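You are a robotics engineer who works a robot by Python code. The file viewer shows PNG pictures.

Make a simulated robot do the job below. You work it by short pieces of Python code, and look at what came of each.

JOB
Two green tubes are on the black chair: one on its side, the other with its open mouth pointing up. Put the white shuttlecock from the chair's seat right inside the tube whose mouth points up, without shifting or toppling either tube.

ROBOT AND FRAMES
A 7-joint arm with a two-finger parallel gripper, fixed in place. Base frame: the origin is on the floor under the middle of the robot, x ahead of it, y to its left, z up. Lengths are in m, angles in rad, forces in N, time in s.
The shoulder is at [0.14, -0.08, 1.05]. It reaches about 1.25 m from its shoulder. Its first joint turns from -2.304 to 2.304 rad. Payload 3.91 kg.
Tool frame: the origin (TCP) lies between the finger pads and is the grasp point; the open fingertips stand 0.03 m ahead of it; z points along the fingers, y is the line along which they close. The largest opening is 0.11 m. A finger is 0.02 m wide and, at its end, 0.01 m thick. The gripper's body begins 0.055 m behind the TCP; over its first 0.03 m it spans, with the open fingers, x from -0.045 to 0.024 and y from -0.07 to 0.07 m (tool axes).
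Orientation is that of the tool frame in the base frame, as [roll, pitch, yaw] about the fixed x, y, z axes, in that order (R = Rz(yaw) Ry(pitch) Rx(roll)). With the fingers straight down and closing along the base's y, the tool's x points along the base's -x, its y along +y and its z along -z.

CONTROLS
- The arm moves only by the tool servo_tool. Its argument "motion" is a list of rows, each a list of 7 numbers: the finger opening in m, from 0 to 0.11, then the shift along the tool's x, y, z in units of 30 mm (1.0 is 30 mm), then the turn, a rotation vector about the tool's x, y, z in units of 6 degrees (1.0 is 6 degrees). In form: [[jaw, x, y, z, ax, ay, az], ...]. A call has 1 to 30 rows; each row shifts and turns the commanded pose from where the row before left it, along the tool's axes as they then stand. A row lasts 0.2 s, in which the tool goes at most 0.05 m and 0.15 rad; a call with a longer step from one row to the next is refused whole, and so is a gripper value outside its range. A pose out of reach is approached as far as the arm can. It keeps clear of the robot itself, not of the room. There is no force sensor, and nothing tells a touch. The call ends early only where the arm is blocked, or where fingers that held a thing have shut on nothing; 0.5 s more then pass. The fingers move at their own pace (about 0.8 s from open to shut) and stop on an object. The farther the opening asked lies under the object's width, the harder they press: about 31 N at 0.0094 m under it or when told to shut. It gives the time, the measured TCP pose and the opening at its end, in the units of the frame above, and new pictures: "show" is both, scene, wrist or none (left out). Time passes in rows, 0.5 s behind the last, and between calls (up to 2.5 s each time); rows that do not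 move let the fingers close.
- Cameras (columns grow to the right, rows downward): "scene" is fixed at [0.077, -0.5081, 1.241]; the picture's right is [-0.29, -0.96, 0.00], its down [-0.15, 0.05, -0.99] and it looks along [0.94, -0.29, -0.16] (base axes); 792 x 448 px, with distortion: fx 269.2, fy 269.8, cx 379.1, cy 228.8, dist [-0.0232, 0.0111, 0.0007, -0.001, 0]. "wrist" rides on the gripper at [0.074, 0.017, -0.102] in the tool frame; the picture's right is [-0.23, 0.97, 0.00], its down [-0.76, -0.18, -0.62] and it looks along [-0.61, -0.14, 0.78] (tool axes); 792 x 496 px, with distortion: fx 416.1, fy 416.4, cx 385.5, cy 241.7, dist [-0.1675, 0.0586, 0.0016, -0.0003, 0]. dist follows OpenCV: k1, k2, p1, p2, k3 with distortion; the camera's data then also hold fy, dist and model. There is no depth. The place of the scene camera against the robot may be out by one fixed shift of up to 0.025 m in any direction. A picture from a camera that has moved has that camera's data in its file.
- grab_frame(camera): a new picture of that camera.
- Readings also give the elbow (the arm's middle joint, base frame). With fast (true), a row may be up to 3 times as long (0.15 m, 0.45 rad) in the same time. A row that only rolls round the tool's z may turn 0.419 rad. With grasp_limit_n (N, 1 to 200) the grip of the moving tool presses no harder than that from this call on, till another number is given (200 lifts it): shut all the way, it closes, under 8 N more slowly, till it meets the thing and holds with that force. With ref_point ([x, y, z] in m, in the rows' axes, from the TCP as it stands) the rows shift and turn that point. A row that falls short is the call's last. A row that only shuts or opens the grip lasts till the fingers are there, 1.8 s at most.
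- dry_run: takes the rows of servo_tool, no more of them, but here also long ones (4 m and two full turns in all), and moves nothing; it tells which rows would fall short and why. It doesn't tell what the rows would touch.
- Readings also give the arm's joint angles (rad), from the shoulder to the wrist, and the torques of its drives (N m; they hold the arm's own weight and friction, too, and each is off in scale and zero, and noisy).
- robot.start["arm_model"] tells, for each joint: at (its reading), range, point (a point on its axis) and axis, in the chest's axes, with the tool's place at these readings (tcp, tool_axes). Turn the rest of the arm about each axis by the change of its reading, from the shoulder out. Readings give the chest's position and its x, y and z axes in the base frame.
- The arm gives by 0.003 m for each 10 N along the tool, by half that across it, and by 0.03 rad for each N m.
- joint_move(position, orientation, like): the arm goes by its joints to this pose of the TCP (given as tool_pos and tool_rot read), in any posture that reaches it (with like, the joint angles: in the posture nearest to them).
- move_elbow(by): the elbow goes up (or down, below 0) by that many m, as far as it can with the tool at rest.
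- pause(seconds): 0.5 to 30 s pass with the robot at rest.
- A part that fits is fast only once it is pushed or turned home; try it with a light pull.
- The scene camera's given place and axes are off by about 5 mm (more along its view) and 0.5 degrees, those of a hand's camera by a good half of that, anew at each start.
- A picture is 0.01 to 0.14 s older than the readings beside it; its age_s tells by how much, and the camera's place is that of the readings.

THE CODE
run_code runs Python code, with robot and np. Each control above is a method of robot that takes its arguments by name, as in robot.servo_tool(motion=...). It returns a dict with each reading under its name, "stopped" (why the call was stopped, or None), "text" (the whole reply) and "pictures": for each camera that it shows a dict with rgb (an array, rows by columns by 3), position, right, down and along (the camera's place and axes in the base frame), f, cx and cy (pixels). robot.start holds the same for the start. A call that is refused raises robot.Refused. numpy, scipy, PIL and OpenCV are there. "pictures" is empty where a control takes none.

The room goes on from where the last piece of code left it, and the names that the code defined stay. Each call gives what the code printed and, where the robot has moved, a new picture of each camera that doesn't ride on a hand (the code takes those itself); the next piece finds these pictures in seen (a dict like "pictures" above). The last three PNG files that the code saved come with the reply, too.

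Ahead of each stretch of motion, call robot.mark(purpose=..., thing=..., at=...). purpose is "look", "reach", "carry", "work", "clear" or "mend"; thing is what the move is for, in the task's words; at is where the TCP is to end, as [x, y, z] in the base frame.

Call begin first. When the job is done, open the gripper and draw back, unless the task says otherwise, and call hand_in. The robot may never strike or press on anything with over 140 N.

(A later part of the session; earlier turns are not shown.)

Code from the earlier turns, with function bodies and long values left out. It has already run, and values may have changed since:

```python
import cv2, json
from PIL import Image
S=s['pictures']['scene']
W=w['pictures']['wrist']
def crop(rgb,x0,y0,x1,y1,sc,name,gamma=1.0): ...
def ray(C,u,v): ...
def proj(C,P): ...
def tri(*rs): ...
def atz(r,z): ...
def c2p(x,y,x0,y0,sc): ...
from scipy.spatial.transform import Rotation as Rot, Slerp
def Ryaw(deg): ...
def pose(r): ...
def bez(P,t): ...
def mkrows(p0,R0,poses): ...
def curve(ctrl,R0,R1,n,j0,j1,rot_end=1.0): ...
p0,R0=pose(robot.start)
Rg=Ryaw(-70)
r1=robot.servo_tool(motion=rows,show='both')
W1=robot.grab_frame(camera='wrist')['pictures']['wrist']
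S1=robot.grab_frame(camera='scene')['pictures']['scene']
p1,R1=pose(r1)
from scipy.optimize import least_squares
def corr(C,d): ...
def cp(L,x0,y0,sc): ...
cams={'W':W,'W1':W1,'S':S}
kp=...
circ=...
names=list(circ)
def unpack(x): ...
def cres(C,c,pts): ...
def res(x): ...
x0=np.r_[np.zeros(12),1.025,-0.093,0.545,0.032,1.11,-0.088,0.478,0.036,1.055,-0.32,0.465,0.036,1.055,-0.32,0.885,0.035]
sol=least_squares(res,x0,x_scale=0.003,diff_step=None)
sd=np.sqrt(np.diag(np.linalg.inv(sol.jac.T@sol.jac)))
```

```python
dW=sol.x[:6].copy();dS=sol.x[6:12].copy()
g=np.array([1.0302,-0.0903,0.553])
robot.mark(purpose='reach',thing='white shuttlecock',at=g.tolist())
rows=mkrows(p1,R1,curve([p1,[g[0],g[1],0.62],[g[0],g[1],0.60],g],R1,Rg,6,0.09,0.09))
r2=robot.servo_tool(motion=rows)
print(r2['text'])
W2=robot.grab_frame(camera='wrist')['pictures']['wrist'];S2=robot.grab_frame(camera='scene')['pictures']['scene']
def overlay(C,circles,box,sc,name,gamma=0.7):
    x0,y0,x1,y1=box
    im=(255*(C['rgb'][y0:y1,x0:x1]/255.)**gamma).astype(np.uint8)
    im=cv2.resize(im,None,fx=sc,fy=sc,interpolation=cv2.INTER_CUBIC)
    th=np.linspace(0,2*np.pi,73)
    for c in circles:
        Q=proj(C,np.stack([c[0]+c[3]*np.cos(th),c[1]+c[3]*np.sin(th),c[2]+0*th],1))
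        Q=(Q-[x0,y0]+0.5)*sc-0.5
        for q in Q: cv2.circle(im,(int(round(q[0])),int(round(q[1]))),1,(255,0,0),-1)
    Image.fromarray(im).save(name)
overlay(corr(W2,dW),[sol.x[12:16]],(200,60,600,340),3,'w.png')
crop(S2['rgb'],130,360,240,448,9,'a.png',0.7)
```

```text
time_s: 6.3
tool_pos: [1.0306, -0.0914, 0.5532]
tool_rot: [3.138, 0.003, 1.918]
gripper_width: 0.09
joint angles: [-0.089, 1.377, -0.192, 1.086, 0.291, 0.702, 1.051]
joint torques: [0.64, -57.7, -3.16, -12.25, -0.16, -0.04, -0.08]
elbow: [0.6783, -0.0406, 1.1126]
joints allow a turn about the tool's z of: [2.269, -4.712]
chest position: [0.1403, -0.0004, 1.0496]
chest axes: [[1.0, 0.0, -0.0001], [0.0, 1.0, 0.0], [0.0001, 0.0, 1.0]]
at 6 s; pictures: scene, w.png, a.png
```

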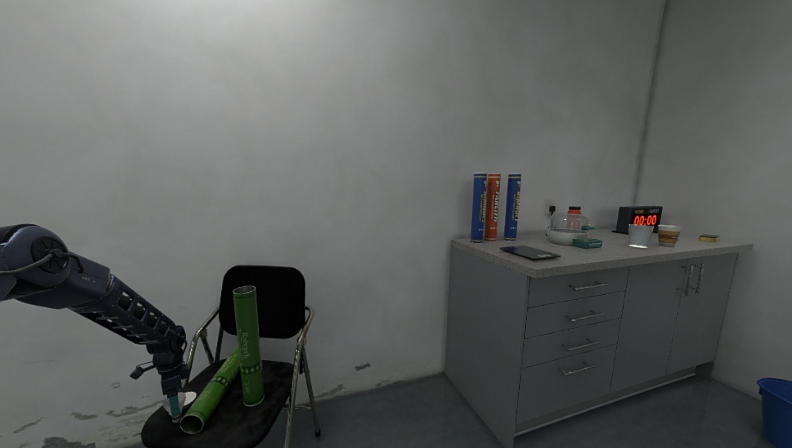

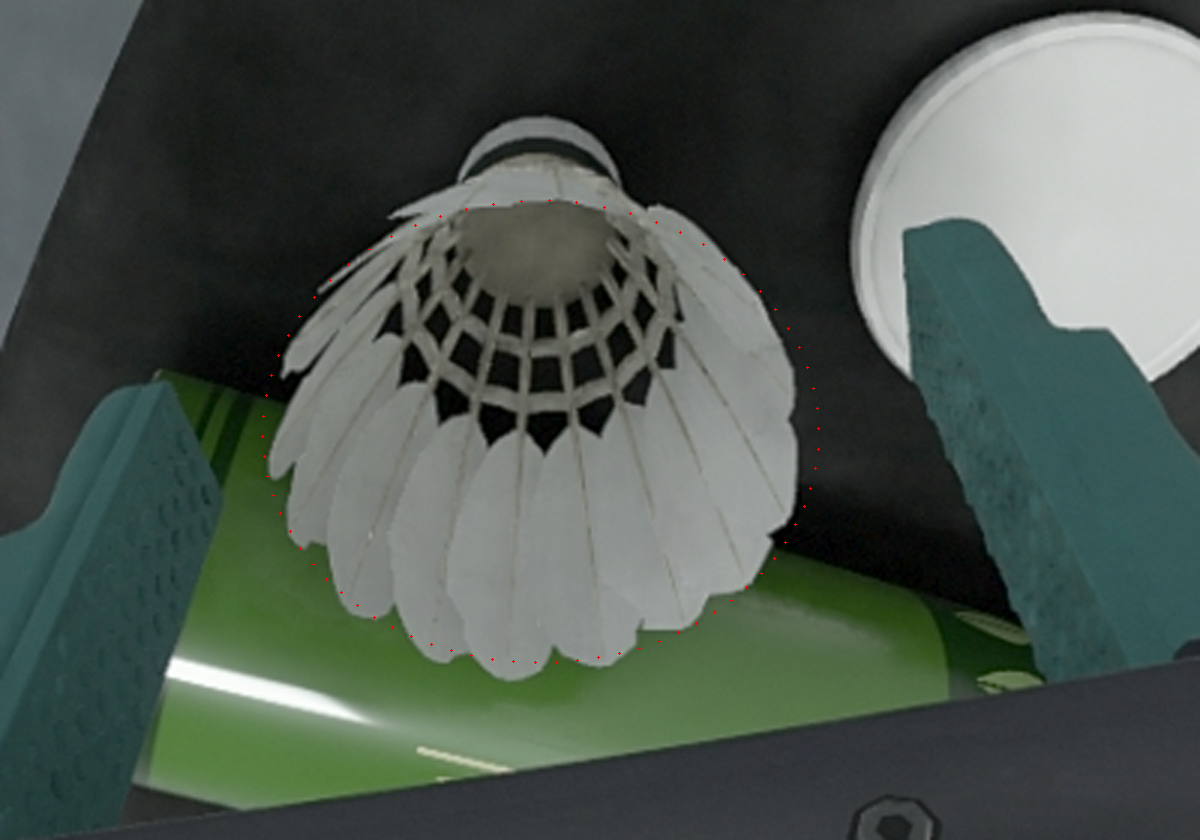

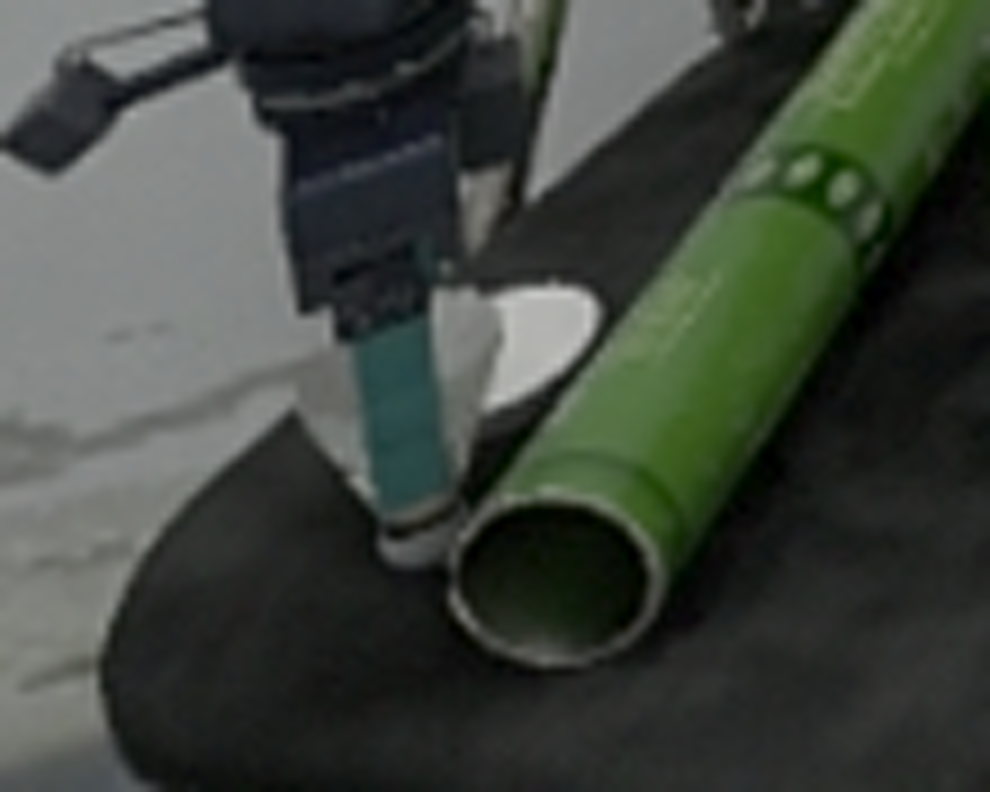

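```python
robot.mark(purpose='reach',thing='white shuttlecock',at=g.tolist())
r3=robot.servo_tool(motion=[[0.045,0,0,0,0,0,0]],grasp_limit_n=3)
print(r3['text'])
f=robot.grab_frame(camera='wrist');W3=f['pictures']['wrist'];print(f['text'])
overlay(corr(W3,dW),[sol.x[12:16]],(200,60,600,340),3,'w.png')
```

```text
time_s: 9.1
tool_pos: [1.0308, -0.0916, 0.553]
tool_rot: [-3.141, 0.0, 1.927]
gripper_width: 0.0646
joint angles: [-0.089, 1.377, -0.192, 1.084, 0.29, 0.702, 1.044]
joint torques: [0.76, -57.17, -3.38, -12.89, -0.19, 0.05, -0.04]
elbow: [0.6783, -0.0404, 1.1143]
joints allow a turn about the tool's z of: [2.269, -4.712]
chest position: [0.1403, -0.0004, 1.0496]
chest axes: [[1.0, 0.0, -0.0001], [0.0, 1.0, 0.0], [0.0001, 0.0, 1.0]]
taken
at 9 s; pictures: scene, w.png
```

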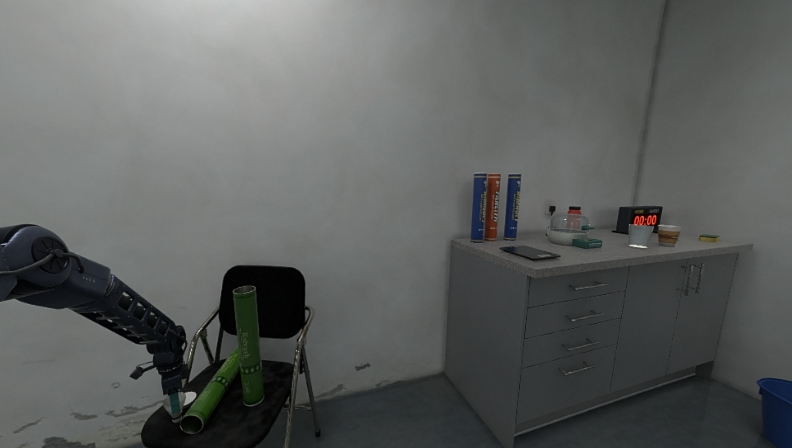

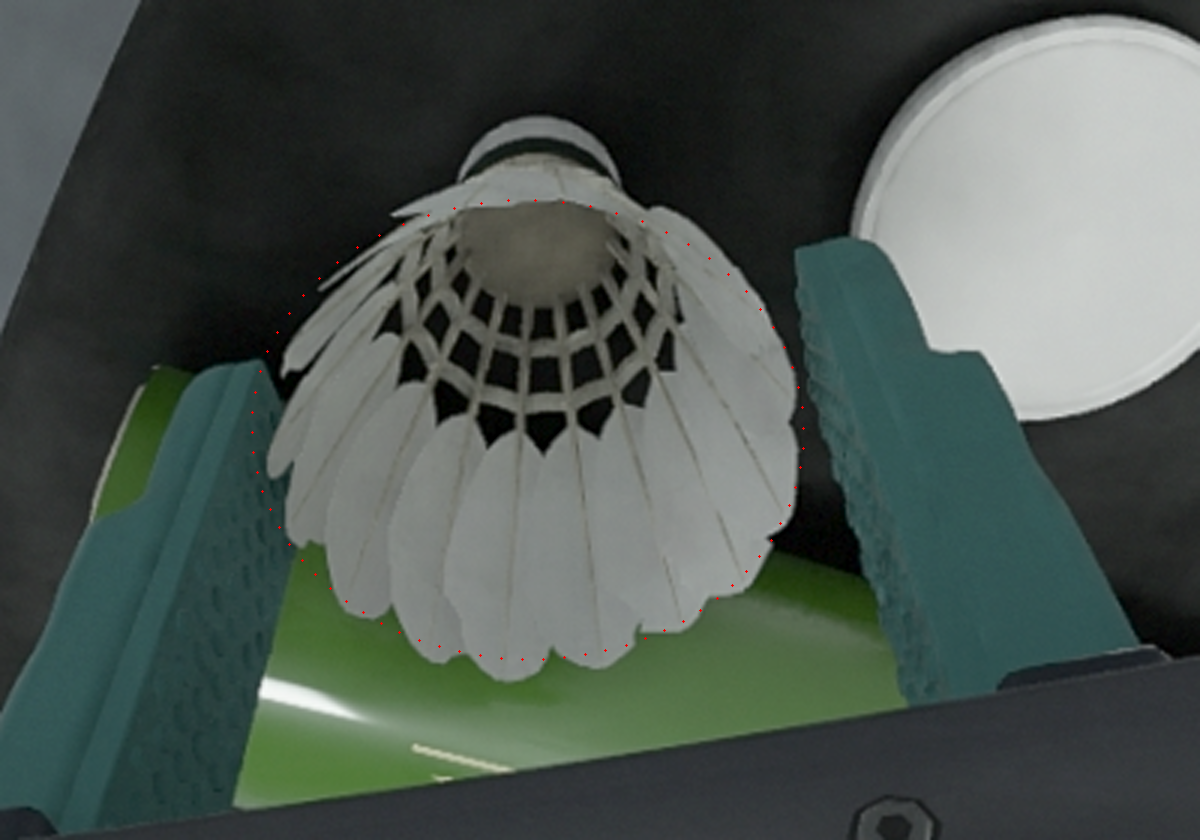

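```python
r3=robot.pause(seconds=0.5)
print(r3['text'])
W3=robot.grab_frame(camera='wrist')['pictures']['wrist']
overlay(corr(W3,dW),[sol.x[12:16]],(200,60,600,340),3,'w.png')
```

```text
time_s: 9.6
tool_pos: [1.0308, -0.0916, 0.553]
tool_rot: [-3.141, 0.0, 1.927]
gripper_width: 0.0646
joint angles: [-0.089, 1.377, -0.192, 1.084, 0.29, 0.702, 1.044]
joint torques: [0.52, -57.49, -3.27, -12.37, -0.21, 0.01, -0.05]
elbow: [0.6783, -0.0404, 1.1143]
chest position: [0.1403, -0.0004, 1.0496]
chest axes: [[1.0, 0.0, -0.0001], [0.0, 1.0, 0.0], [0.0001, 0.0, 1.0]]
at 10 s; pictures: scene, w.png
```

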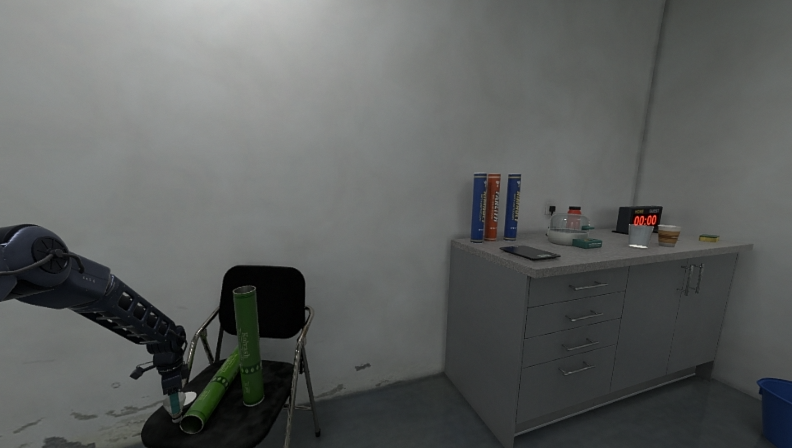

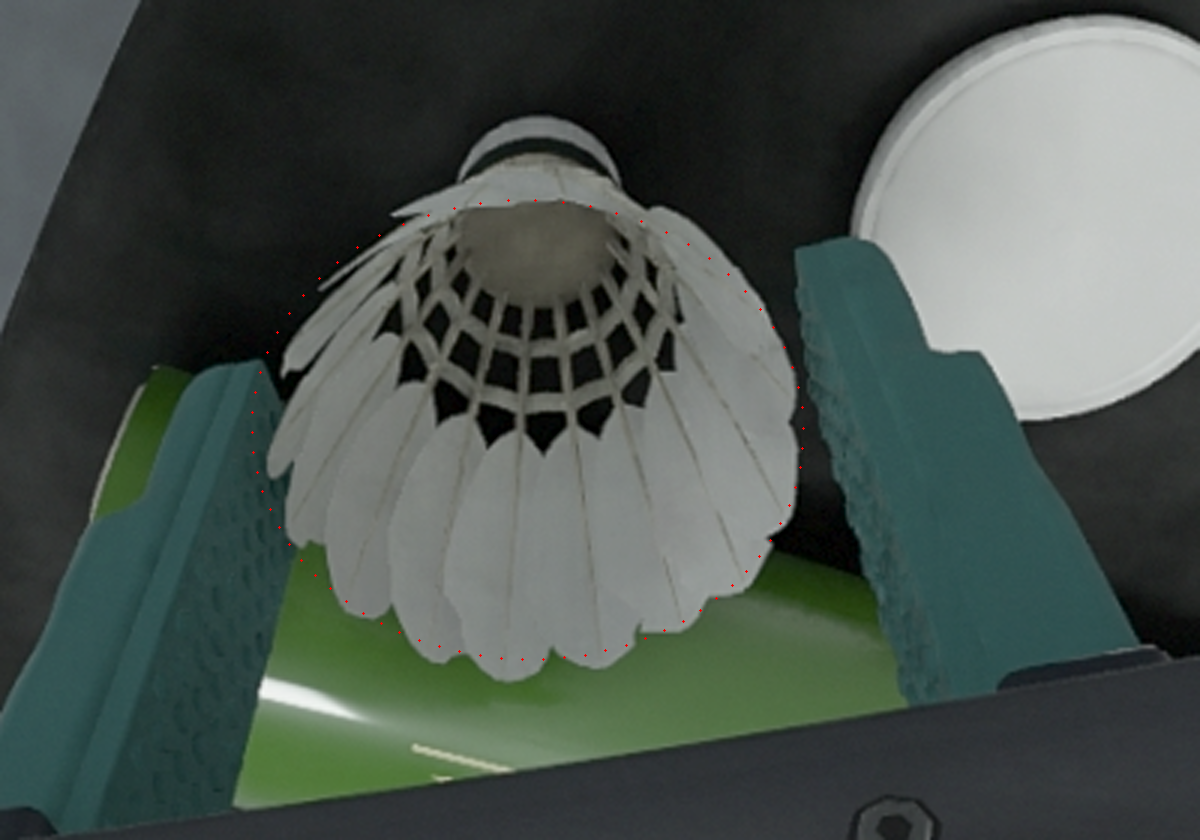

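```python
r3=robot.servo_tool(motion=[[0.0,0,0,0,0,0,0]],grasp_limit_n=5)
print(r3['text'])
W3=robot.grab_frame(camera='wrist')['pictures']['wrist']
overlay(corr(W3,dW),[sol.x[12:16]],(200,60,600,340),3,'w.png')
```

```text
time_s: 9.9
tool_pos: [1.0308, -0.0916, 0.553]
tool_rot: [-3.141, 0.0, 1.927]
gripper_width: 0.0646
joint angles: [-0.089, 1.377, -0.192, 1.084, 0.29, 0.702, 1.044]
joint torques: [0.67, -57.58, -3.27, -12.44, -0.23, 0.03, -0.07]
elbow: [0.6783, -0.0404, 1.1143]
joints allow a turn about the tool's z of: [2.269, -4.712]
chest position: [0.1403, -0.0004, 1.0496]
chest axes: [[1.0, 0.0, -0.0001], [0.0, 1.0, 0.0], [0.0001, 0.0, 1.0]]
at 10 s; pictures: scene, w.png
```

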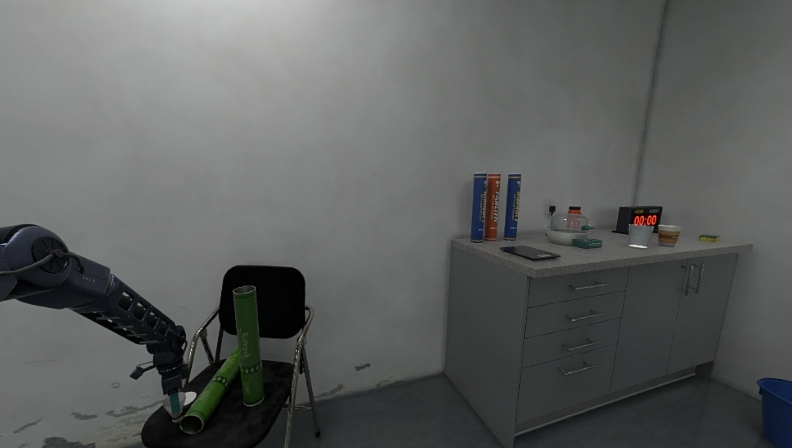

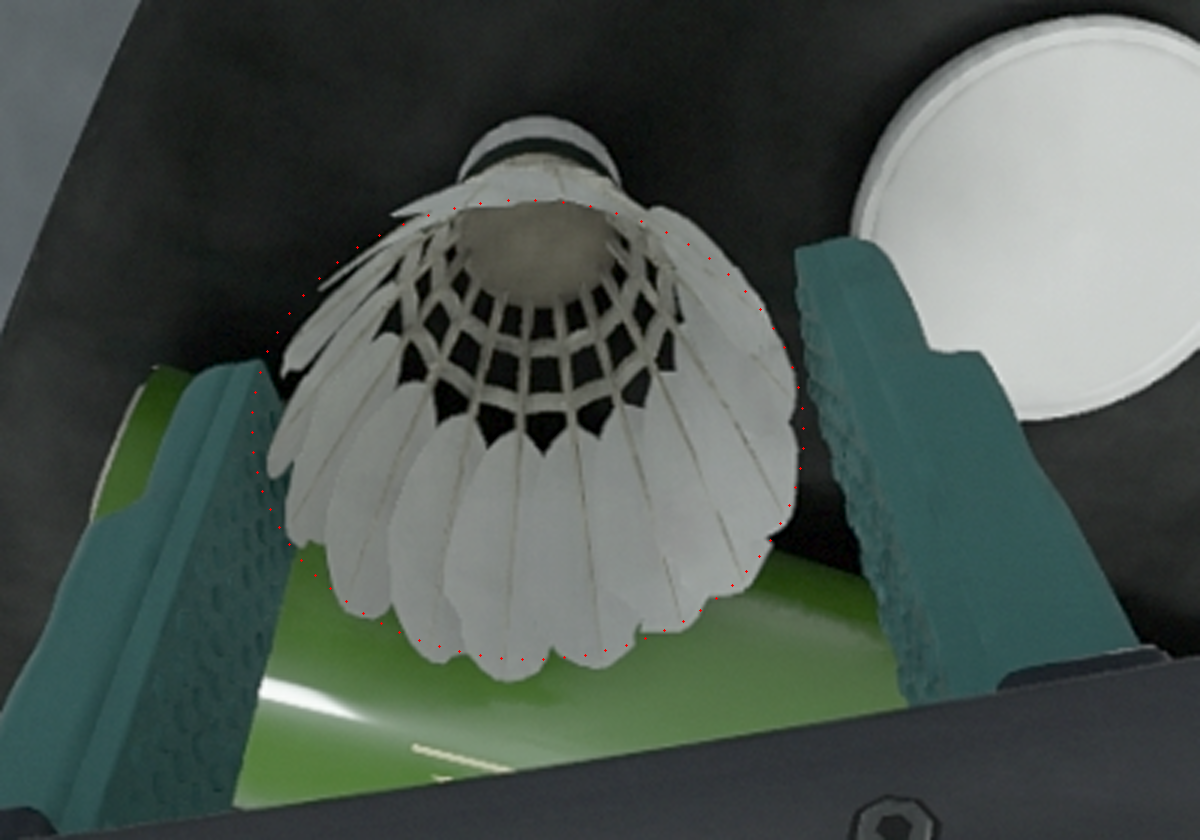

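```python
p3,R3=pose(r3)
T=np.array([1.0586,-0.3207,0.8855])
hov=np.array([T[0],T[1],1.005])
path=curve([p3,[1.031,-0.085,0.95],[1.031,-0.09,1.10],[T[0],T[1]+0.02,1.08],hov],R3,Rg,24,0,0)
for q,_,_ in path[10:]: print(q,round(np.linalg.norm(q[:2]-T[:2]),3))
rows=mkrows(p3,R3,path)
ok=all(q[2]>1.0 or np.linalg.norm(q[:2]-T[:2])>0.14 for q,_,_ in path)
d=robot.dry_run(motion=rows)['text'];print(ok,d)
if ok and 'every row' in d:
    robot.mark(purpose='carry',thing='white shuttlecock',at=[T[0],T[1],0.922])
    r4=robot.servo_tool(motion=rows)
    print(r4['text'])
    W4=robot.grab_frame(camera='wrist')['pictures']['wrist'];S4=robot.grab_frame(camera='scene')['pictures']['scene']
    overlay(corr(W4,dW),[np.r_[T,0.035]],(200,20,600,320),3,'w.png')
    crop(S4['rgb'],190,215,300,315,9,'a.png',0.7)
```

```text
[ 1.0321 -0.0974  0.8472] 0.225
[ 1.0329 -0.1031  0.8888] 0.219
[ 1.034  -0.112   0.9297] 0.21
[ 1.0358 -0.1254  0.9688] 0.197
[ 1.0382 -0.1449  1.0038] 0.177
[ 1.0415 -0.1713  1.0314] 0.15
[ 1.0455 -0.2029  1.048 ] 0.118
[ 1.0494 -0.2353  1.0533] 0.086
[ 1.0529 -0.2645  1.0499] 0.056
[ 1.0556 -0.2883  1.0409] 0.033
[ 1.0574 -0.3053  1.029 ] 0.015
[ 1.0583 -0.3154  1.0171] 0.005
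[ 1.0586 -0.3197  1.0083] 0.001
[ 1.0586 -0.3207  1.005 ] 0.0
True every row is in reach
time_s: 15.2
tool_pos: [1.0549, -0.3185, 1.0039]
tool_rot: [3.138, 0.003, 1.918]
gripper_width: 0.0646
joint angles: [0.131, 0.944, -0.269, 0.986, 0.229, 1.234, 0.857]
joint torques: [0.62, -54.77, -3.54, -17.01, -0.19, 0.08, -0.1]
elbow: [0.5978, -0.1549, 1.3328]
joints allow a turn about the tool's z of: [2.443, -4.189]
chest position: [0.1403, -0.0005, 1.0496]
chest axes: [[1.0, 0.0, -0.0001], [0.0, 1.0, 0.0001], [0.0001, -0.0001, 1.0]]
at 15 s; pictures: scene, w.png, a.png
```

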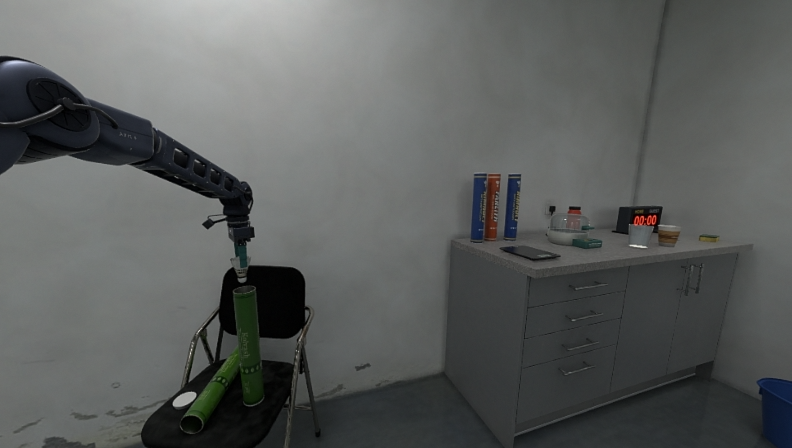

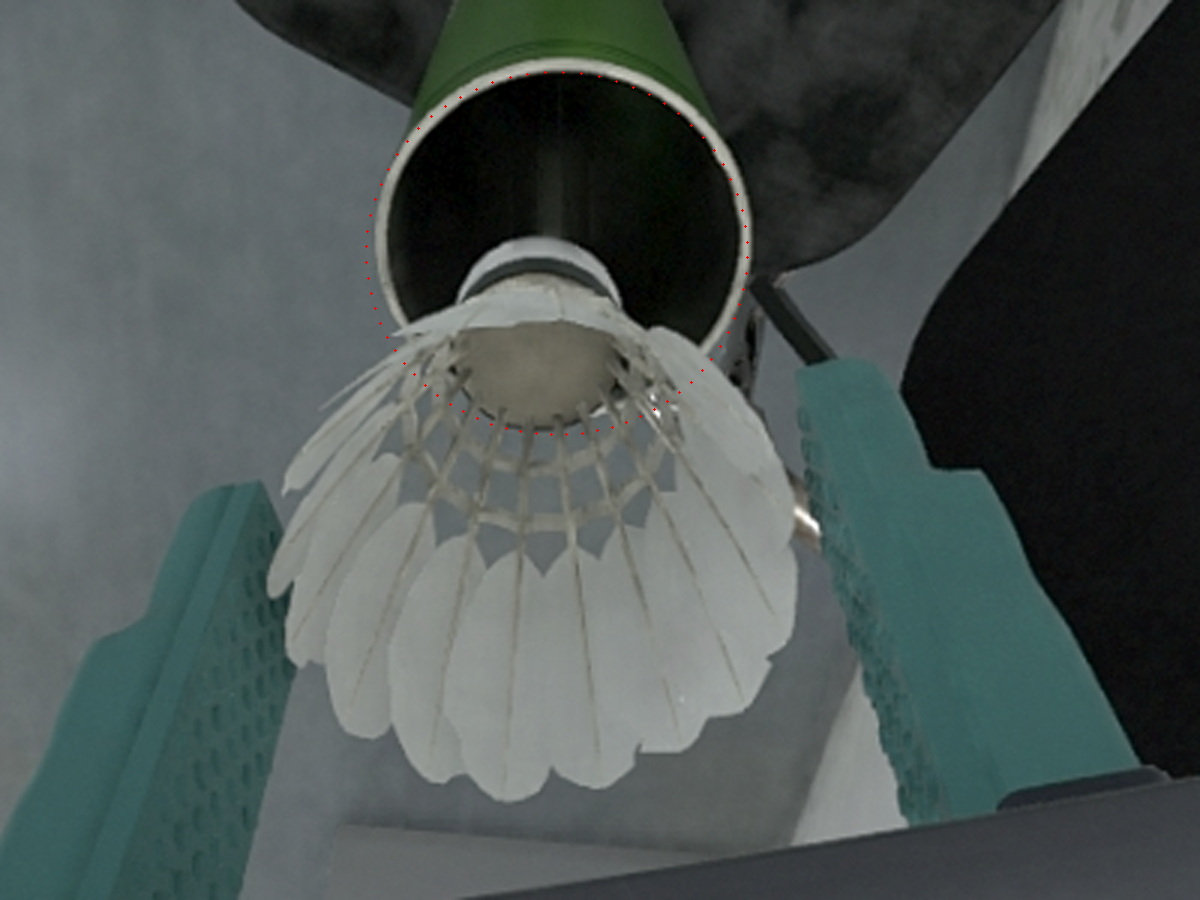

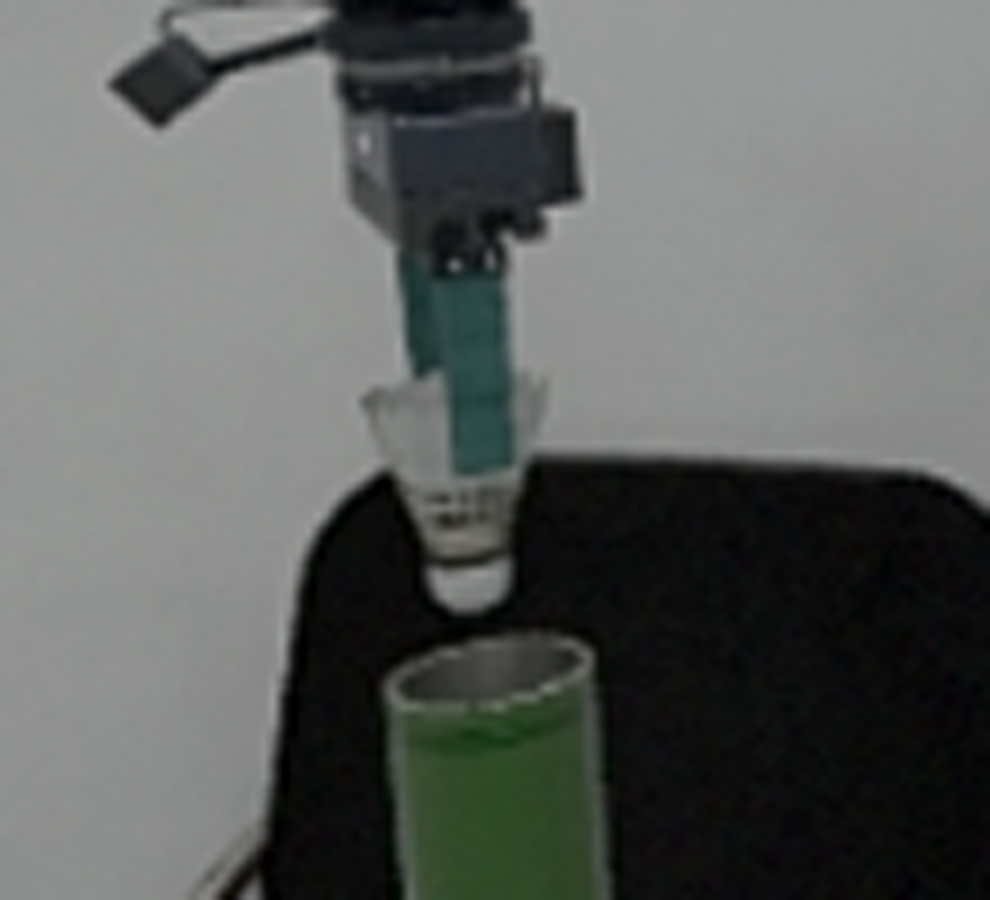

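```python
from scipy.ndimage import map_coordinates
p4,R4=pose(r4)
C=corr(W4,dW);G=C['rgb'].astype(float)[...,2]
cen=np.array(c2p(562,243,200,20,3));pin=[];pout=[]
for a in np.radians(np.arange(155,390,6)):
    d=np.array([np.cos(a),np.sin(a)]);rs=np.arange(52,70,0.1)
    pr=map_coordinates(G,[cen[1]+rs*d[1],cen[0]+rs*d[0]],order=1)
    k=pr.argmax();lo=(pr[k]+pr[:20].mean())/2;hi=(pr[k]+pr[-20:].mean())/2
    i=k
    while i>0 and pr[i]>lo:i-=1
    j=k
    while j<len(pr)-1 and pr[j]>hi:j+=1
    pin.append(cen+rs[i]*d);pout.append(cen+rs[j]*d)
pin=np.array(pin);pout=np.array(pout)
for z in(0.880,0.885,0.890):
  for nm,pts in(('in',pin),('out',pout)):
    s_=least_squares(lambda c:cres(C,[c[0],c[1],z,c[2]],pts),[T[0],T[1],0.034],x_scale=0.001,loss='soft_l1')
    print(z,nm,s_.x,s_.fun.std())
print('cam in tool',R4.T@(W4['position']-p4),R4.T@W4['along'], R1.T@(W1['position']-p1),R1.T@W1['along'],R3.T@(W3['position']-p3),R3.T@W3['along'],R0.T@W['along'])
Cs=corr(S4,dS)
print('cork top',tri(ray(C,*c2p(538,352,200,20,3)),ray(Cs,*c2p(468,545,190,215,9))))
print('mouth',tri(ray(C,*cen),ray(Cs,*c2p(491,672,190,215,9))))
print('finger tip pred',(proj(Cs,p4+R4@[0,-0.039,0.03])-[190,215]+0.5)*9)
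crop(S4['rgb'],222,245,267,300,18,'a.png',0.7)
```

```text
0.88 in [ 1.0597 -0.3197  0.0331] 0.19092487414814258
0.88 out [ 1.0598 -0.3196  0.0351] 0.17698854137291012
0.885 in [ 1.0595 -0.3179  0.0324] 0.19092487416378365
0.885 out [ 1.0595 -0.3178  0.0344] 0.17698854137294062
0.89 in [ 1.0592 -0.3161  0.0317] 0.1909248741517322
0.89 out [ 1.0592 -0.316   0.0336] 0.17698854137323325
cam in tool [ 0.0742  0.0172 -0.1025] [-0.6073 -0.143   0.7814] [ 0.0727  0.016  -0.1022] [-0.6085 -0.141   0.781 ] [ 0.0748  0.0171 -0.1026] [-0.6081 -0.1411  0.7812] [-0.6057 -0.1411  0.7831]
cork top (array([ 1.0553, -0.3162,  0.9369]), [0.0012210721710075798, 0.0012210721710076344])
mouth (array([ 1.0598, -0.3188,  0.884 ]), [0.0020584133392149238, 0.0020584133392148743])
finger tip pred [[485.4427 477.5989]]
at 15 s; pictures: a.png
```

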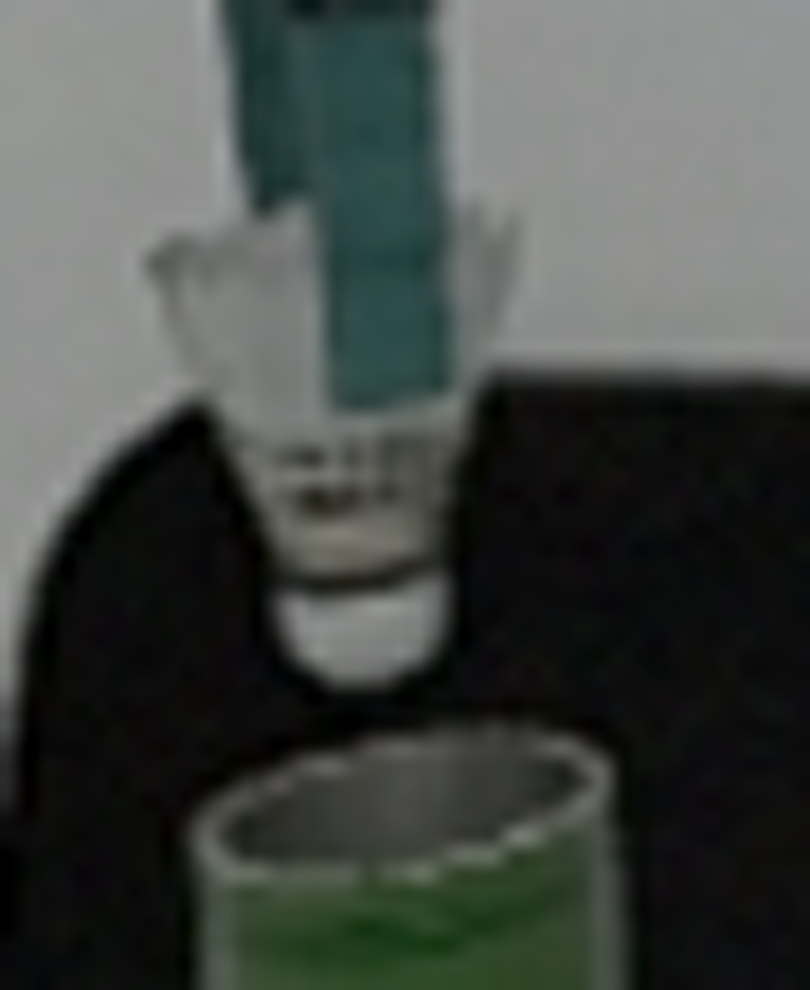

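```python
e=p4+np.array([0.0045,-0.0033,-0.084])
robot.mark(purpose='carry',thing='white shuttlecock',at=e.tolist())
rows=mkrows(p4,R4,curve([p4,[e[0],e[1],0.985],[e[0],e[1],0.97],e],R4,R4,8,0,0))
r5=robot.servo_tool(motion=rows)
print(r5['text'])
W5=robot.grab_frame(camera='wrist')['pictures']['wrist'];S5=robot.grab_frame(camera='scene')['pictures']['scene']
overlay(corr(W5,dW),[np.r_[1.0597,-0.319,0.882,0.035]],(200,20,600,320),3,'w.png')
crop(S5['rgb'],215,255,275,315,16,'a.png',0.7)
```

```text
time_s: 17.2
tool_pos: [1.06, -0.3223, 0.9206]
tool_rot: [3.138, 0.003, 1.918]
gripper_width: 0.0646
joint angles: [0.138, 1.019, -0.257, 1.012, 0.239, 1.133, 0.848]
joint torques: [0.54, -56.18, -3.66, -16.11, -0.14, -0.07, -0.05]
elbow: [0.6175, -0.1569, 1.2951]
joints allow a turn about the tool's z of: [2.443, -4.363]
chest position: [0.1403, -0.0005, 1.0496]
chest axes: [[1.0, 0.0, -0.0001], [0.0, 1.0, 0.0001], [0.0001, -0.0001, 1.0]]
at 17 s; pictures: scene, w.png, a.png
```

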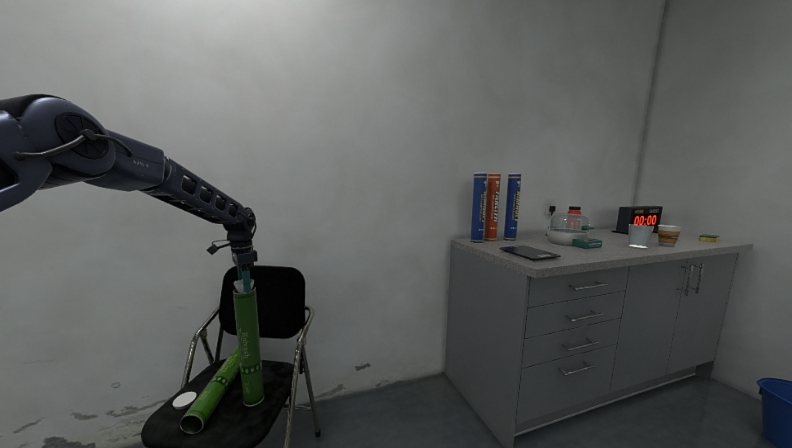

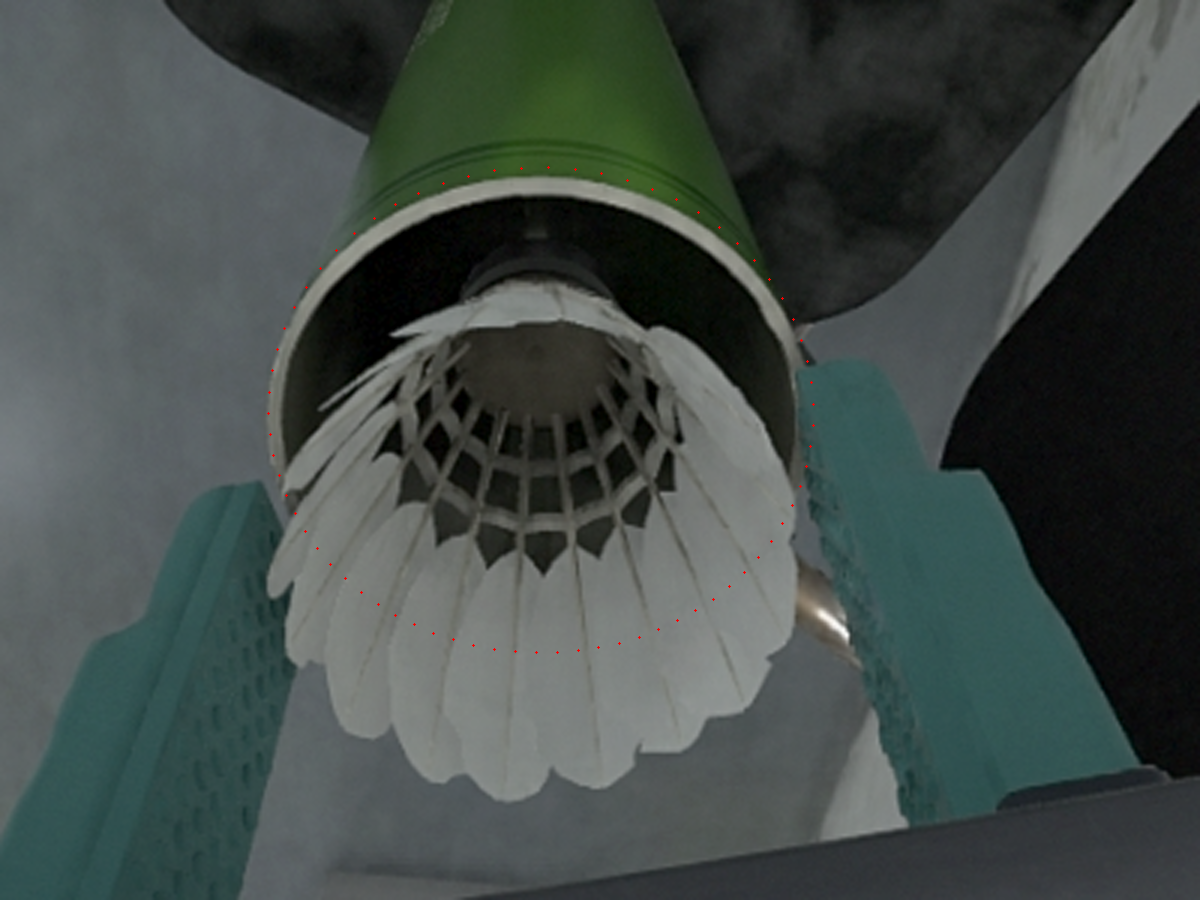

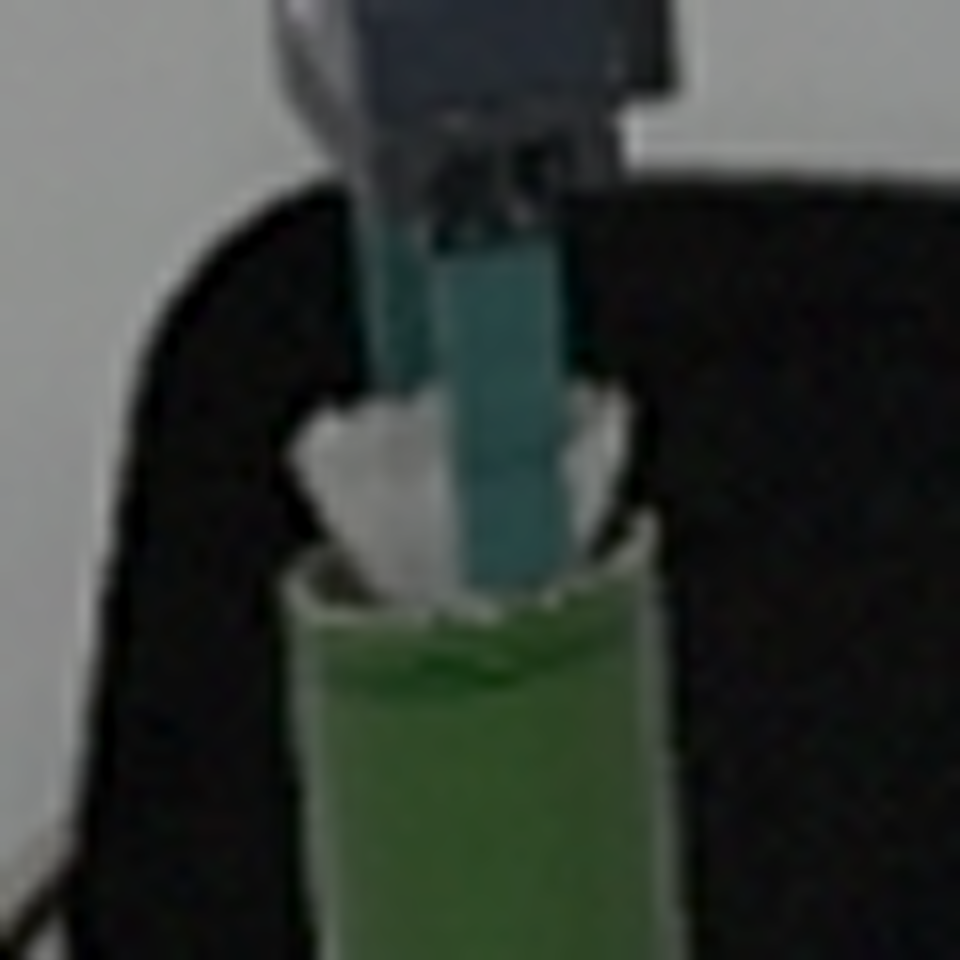

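```python
p5,R5=pose(r5)
robot.mark(purpose='clear',thing='white shuttlecock',at=p5.tolist())
r6=robot.servo_tool(motion=[[0.08,0,0,0,0,0,0]])
print(r6['text'])
W6=robot.grab_frame(camera='wrist')['pictures']['wrist'];S6=robot.grab_frame(camera='scene')['pictures']['scene']
overlay(corr(W6,dW),[],(200,20,600,320),3,'w.png')
crop(S6['rgb'],215,255,275,315,16,'a.png',0.7)
```

```text
time_s: 17.7
tool_pos: [1.0601, -0.3224, 0.9203]
tool_rot: [3.138, 0.003, 1.918]
gripper_width: 0.0796
joint angles: [0.138, 1.019, -0.257, 1.011, 0.239, 1.133, 0.848]
joint torques: [0.72, -55.84, -3.6, -16.24, -0.16, 0.04, -0.07]
elbow: [0.6175, -0.1569, 1.2951]
joints allow a turn about the tool's z of: [2.443, -4.363]
chest position: [0.1403, -0.0005, 1.0496]
chest axes: [[1.0, 0.0, -0.0001], [0.0, 1.0, 0.0001], [0.0001, -0.0001, 1.0]]
at 18 s; pictures: scene, w.png, a.png
```

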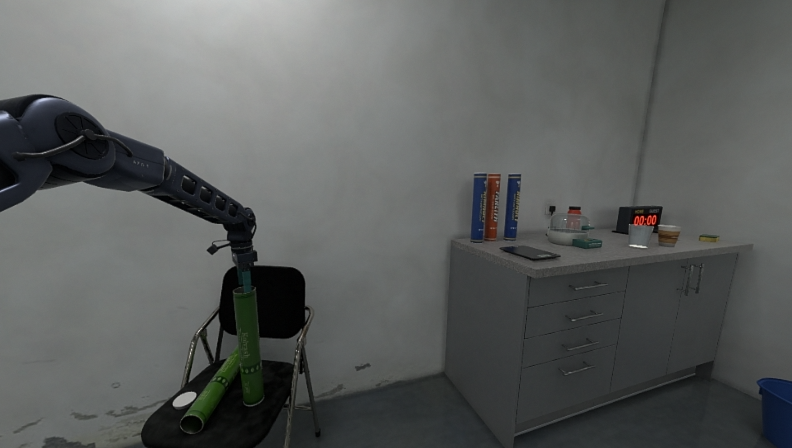

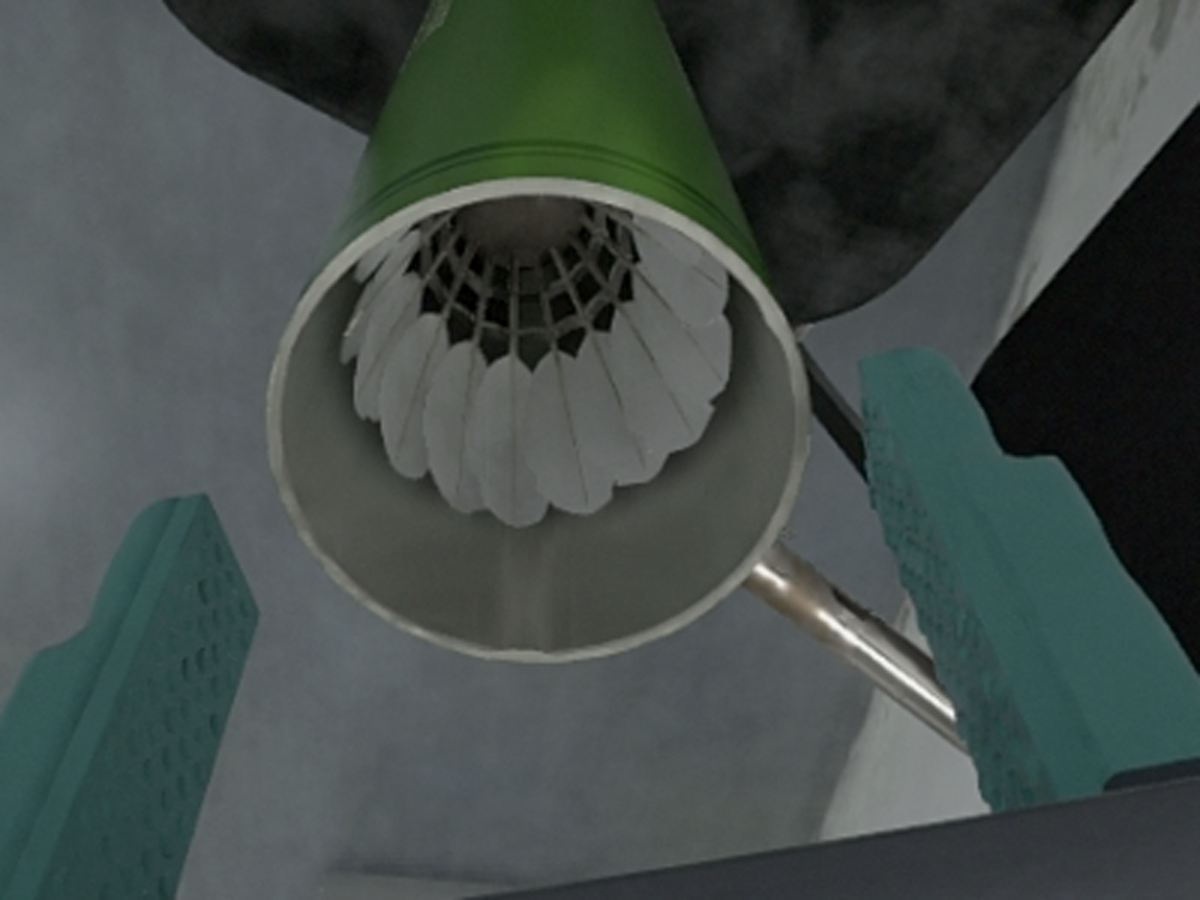

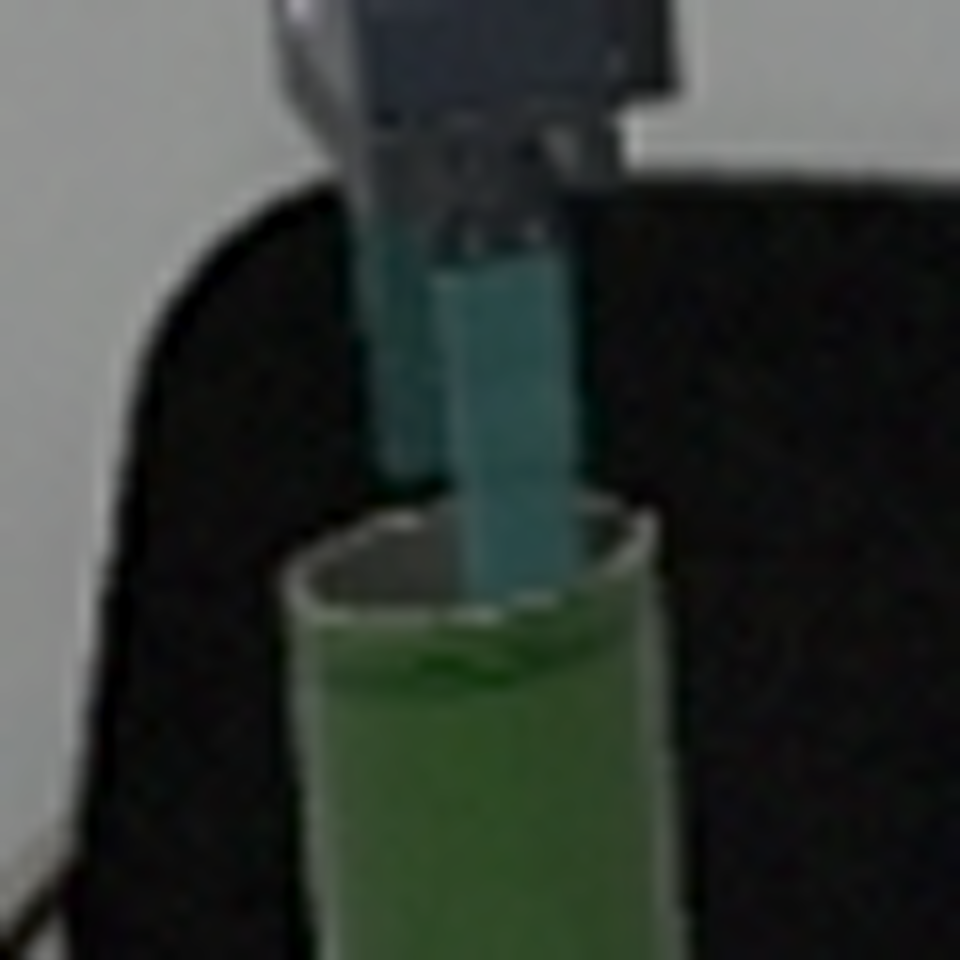

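```python
W7=robot.grab_frame(camera='wrist')['pictures']['wrist']
overlay(corr(W7,dW),[],(200,20,600,320),3,'w.png')
```

```text
at 18 s; pictures: w.png
```

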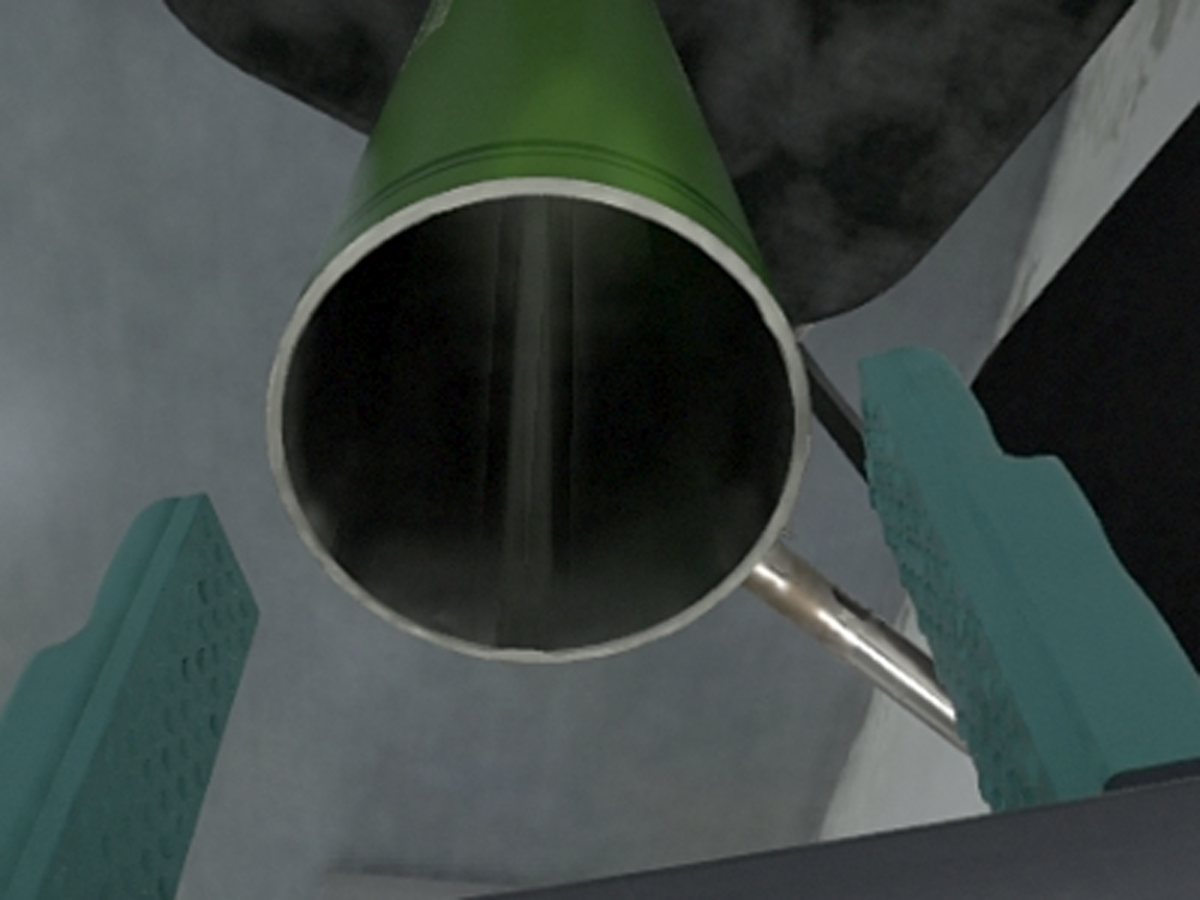

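```python
p6,R6=pose(r6)
e=p6+np.array([0.0,-0.022,0.17])
rows=mkrows(p6,R6,curve([p6,p6+[0,0,0.09],e],R6,R6,8,0.08,0.11))
d=robot.dry_run(motion=rows)['text'];print(d)
robot.mark(purpose='clear',thing='upright green tube',at=e.tolist())
r8=robot.servo_tool(motion=rows);print(r8['text'])
W8=robot.grab_frame(camera='wrist')['pictures']['wrist'];S8=robot.grab_frame(camera='scene')['pictures']['scene']
overlay(corr(W8,dW),[],(290,0,480,120),6,'w.png',0.5)
both=np.concatenate([S['rgb'][260:448,135:325],S8['rgb'][260:448,135:325]],1)
crop(both,0,0,380,188,4,'a.png',0.7)
for nm,(x0,y0,x1,y1) in {'top':(228,280,262,310),'base':(238,385,270,412),'lying':(188,405,215,440)}.items():
    a=cv2.cvtColor(S['rgb'][y0:y1,x0:x1],cv2.COLOR_RGB2GRAY).astype(np.float32);b=cv2.cvtColor(S8['rgb'][y0:y1,x0:x1],cv2.COLOR_RGB2GRAY).astype(np.float32)
    print(nm,cv2.findTransformECC(a,b,np.eye(2,3,dtype=np.float32),cv2.MOTION_TRANSLATION)[1][:,2])
```

```text
every row is in reach
time_s: 20.4
tool_pos: [1.0603, -0.3453, 1.0897]
tool_rot: [3.14, 0.003, 1.918]
gripper_width: 0.1097
joint angles: [0.173, 0.932, -0.269, 0.831, 0.218, 1.396, 0.85]
joint torques: [0.72, -55.3, -2.87, -17.52, -0.11, 0.07, -0.08]
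elbow: [0.5905, -0.1676, 1.3372]
joints allow a turn about the tool's z of: [2.269, -4.189]
chest position: [0.1403, -0.0005, 1.0496]
chest axes: [[1.0, 0.0, -0.0001], [0.0, 1.0, 0.0001], [0.0001, -0.0001, 1.0]]
top [-0.0247  0.2373]
base [-0.0622 -0.0321]
lying [-0.0409 -0.0383]
at 20 s; pictures: scene, w.png, a.png
```

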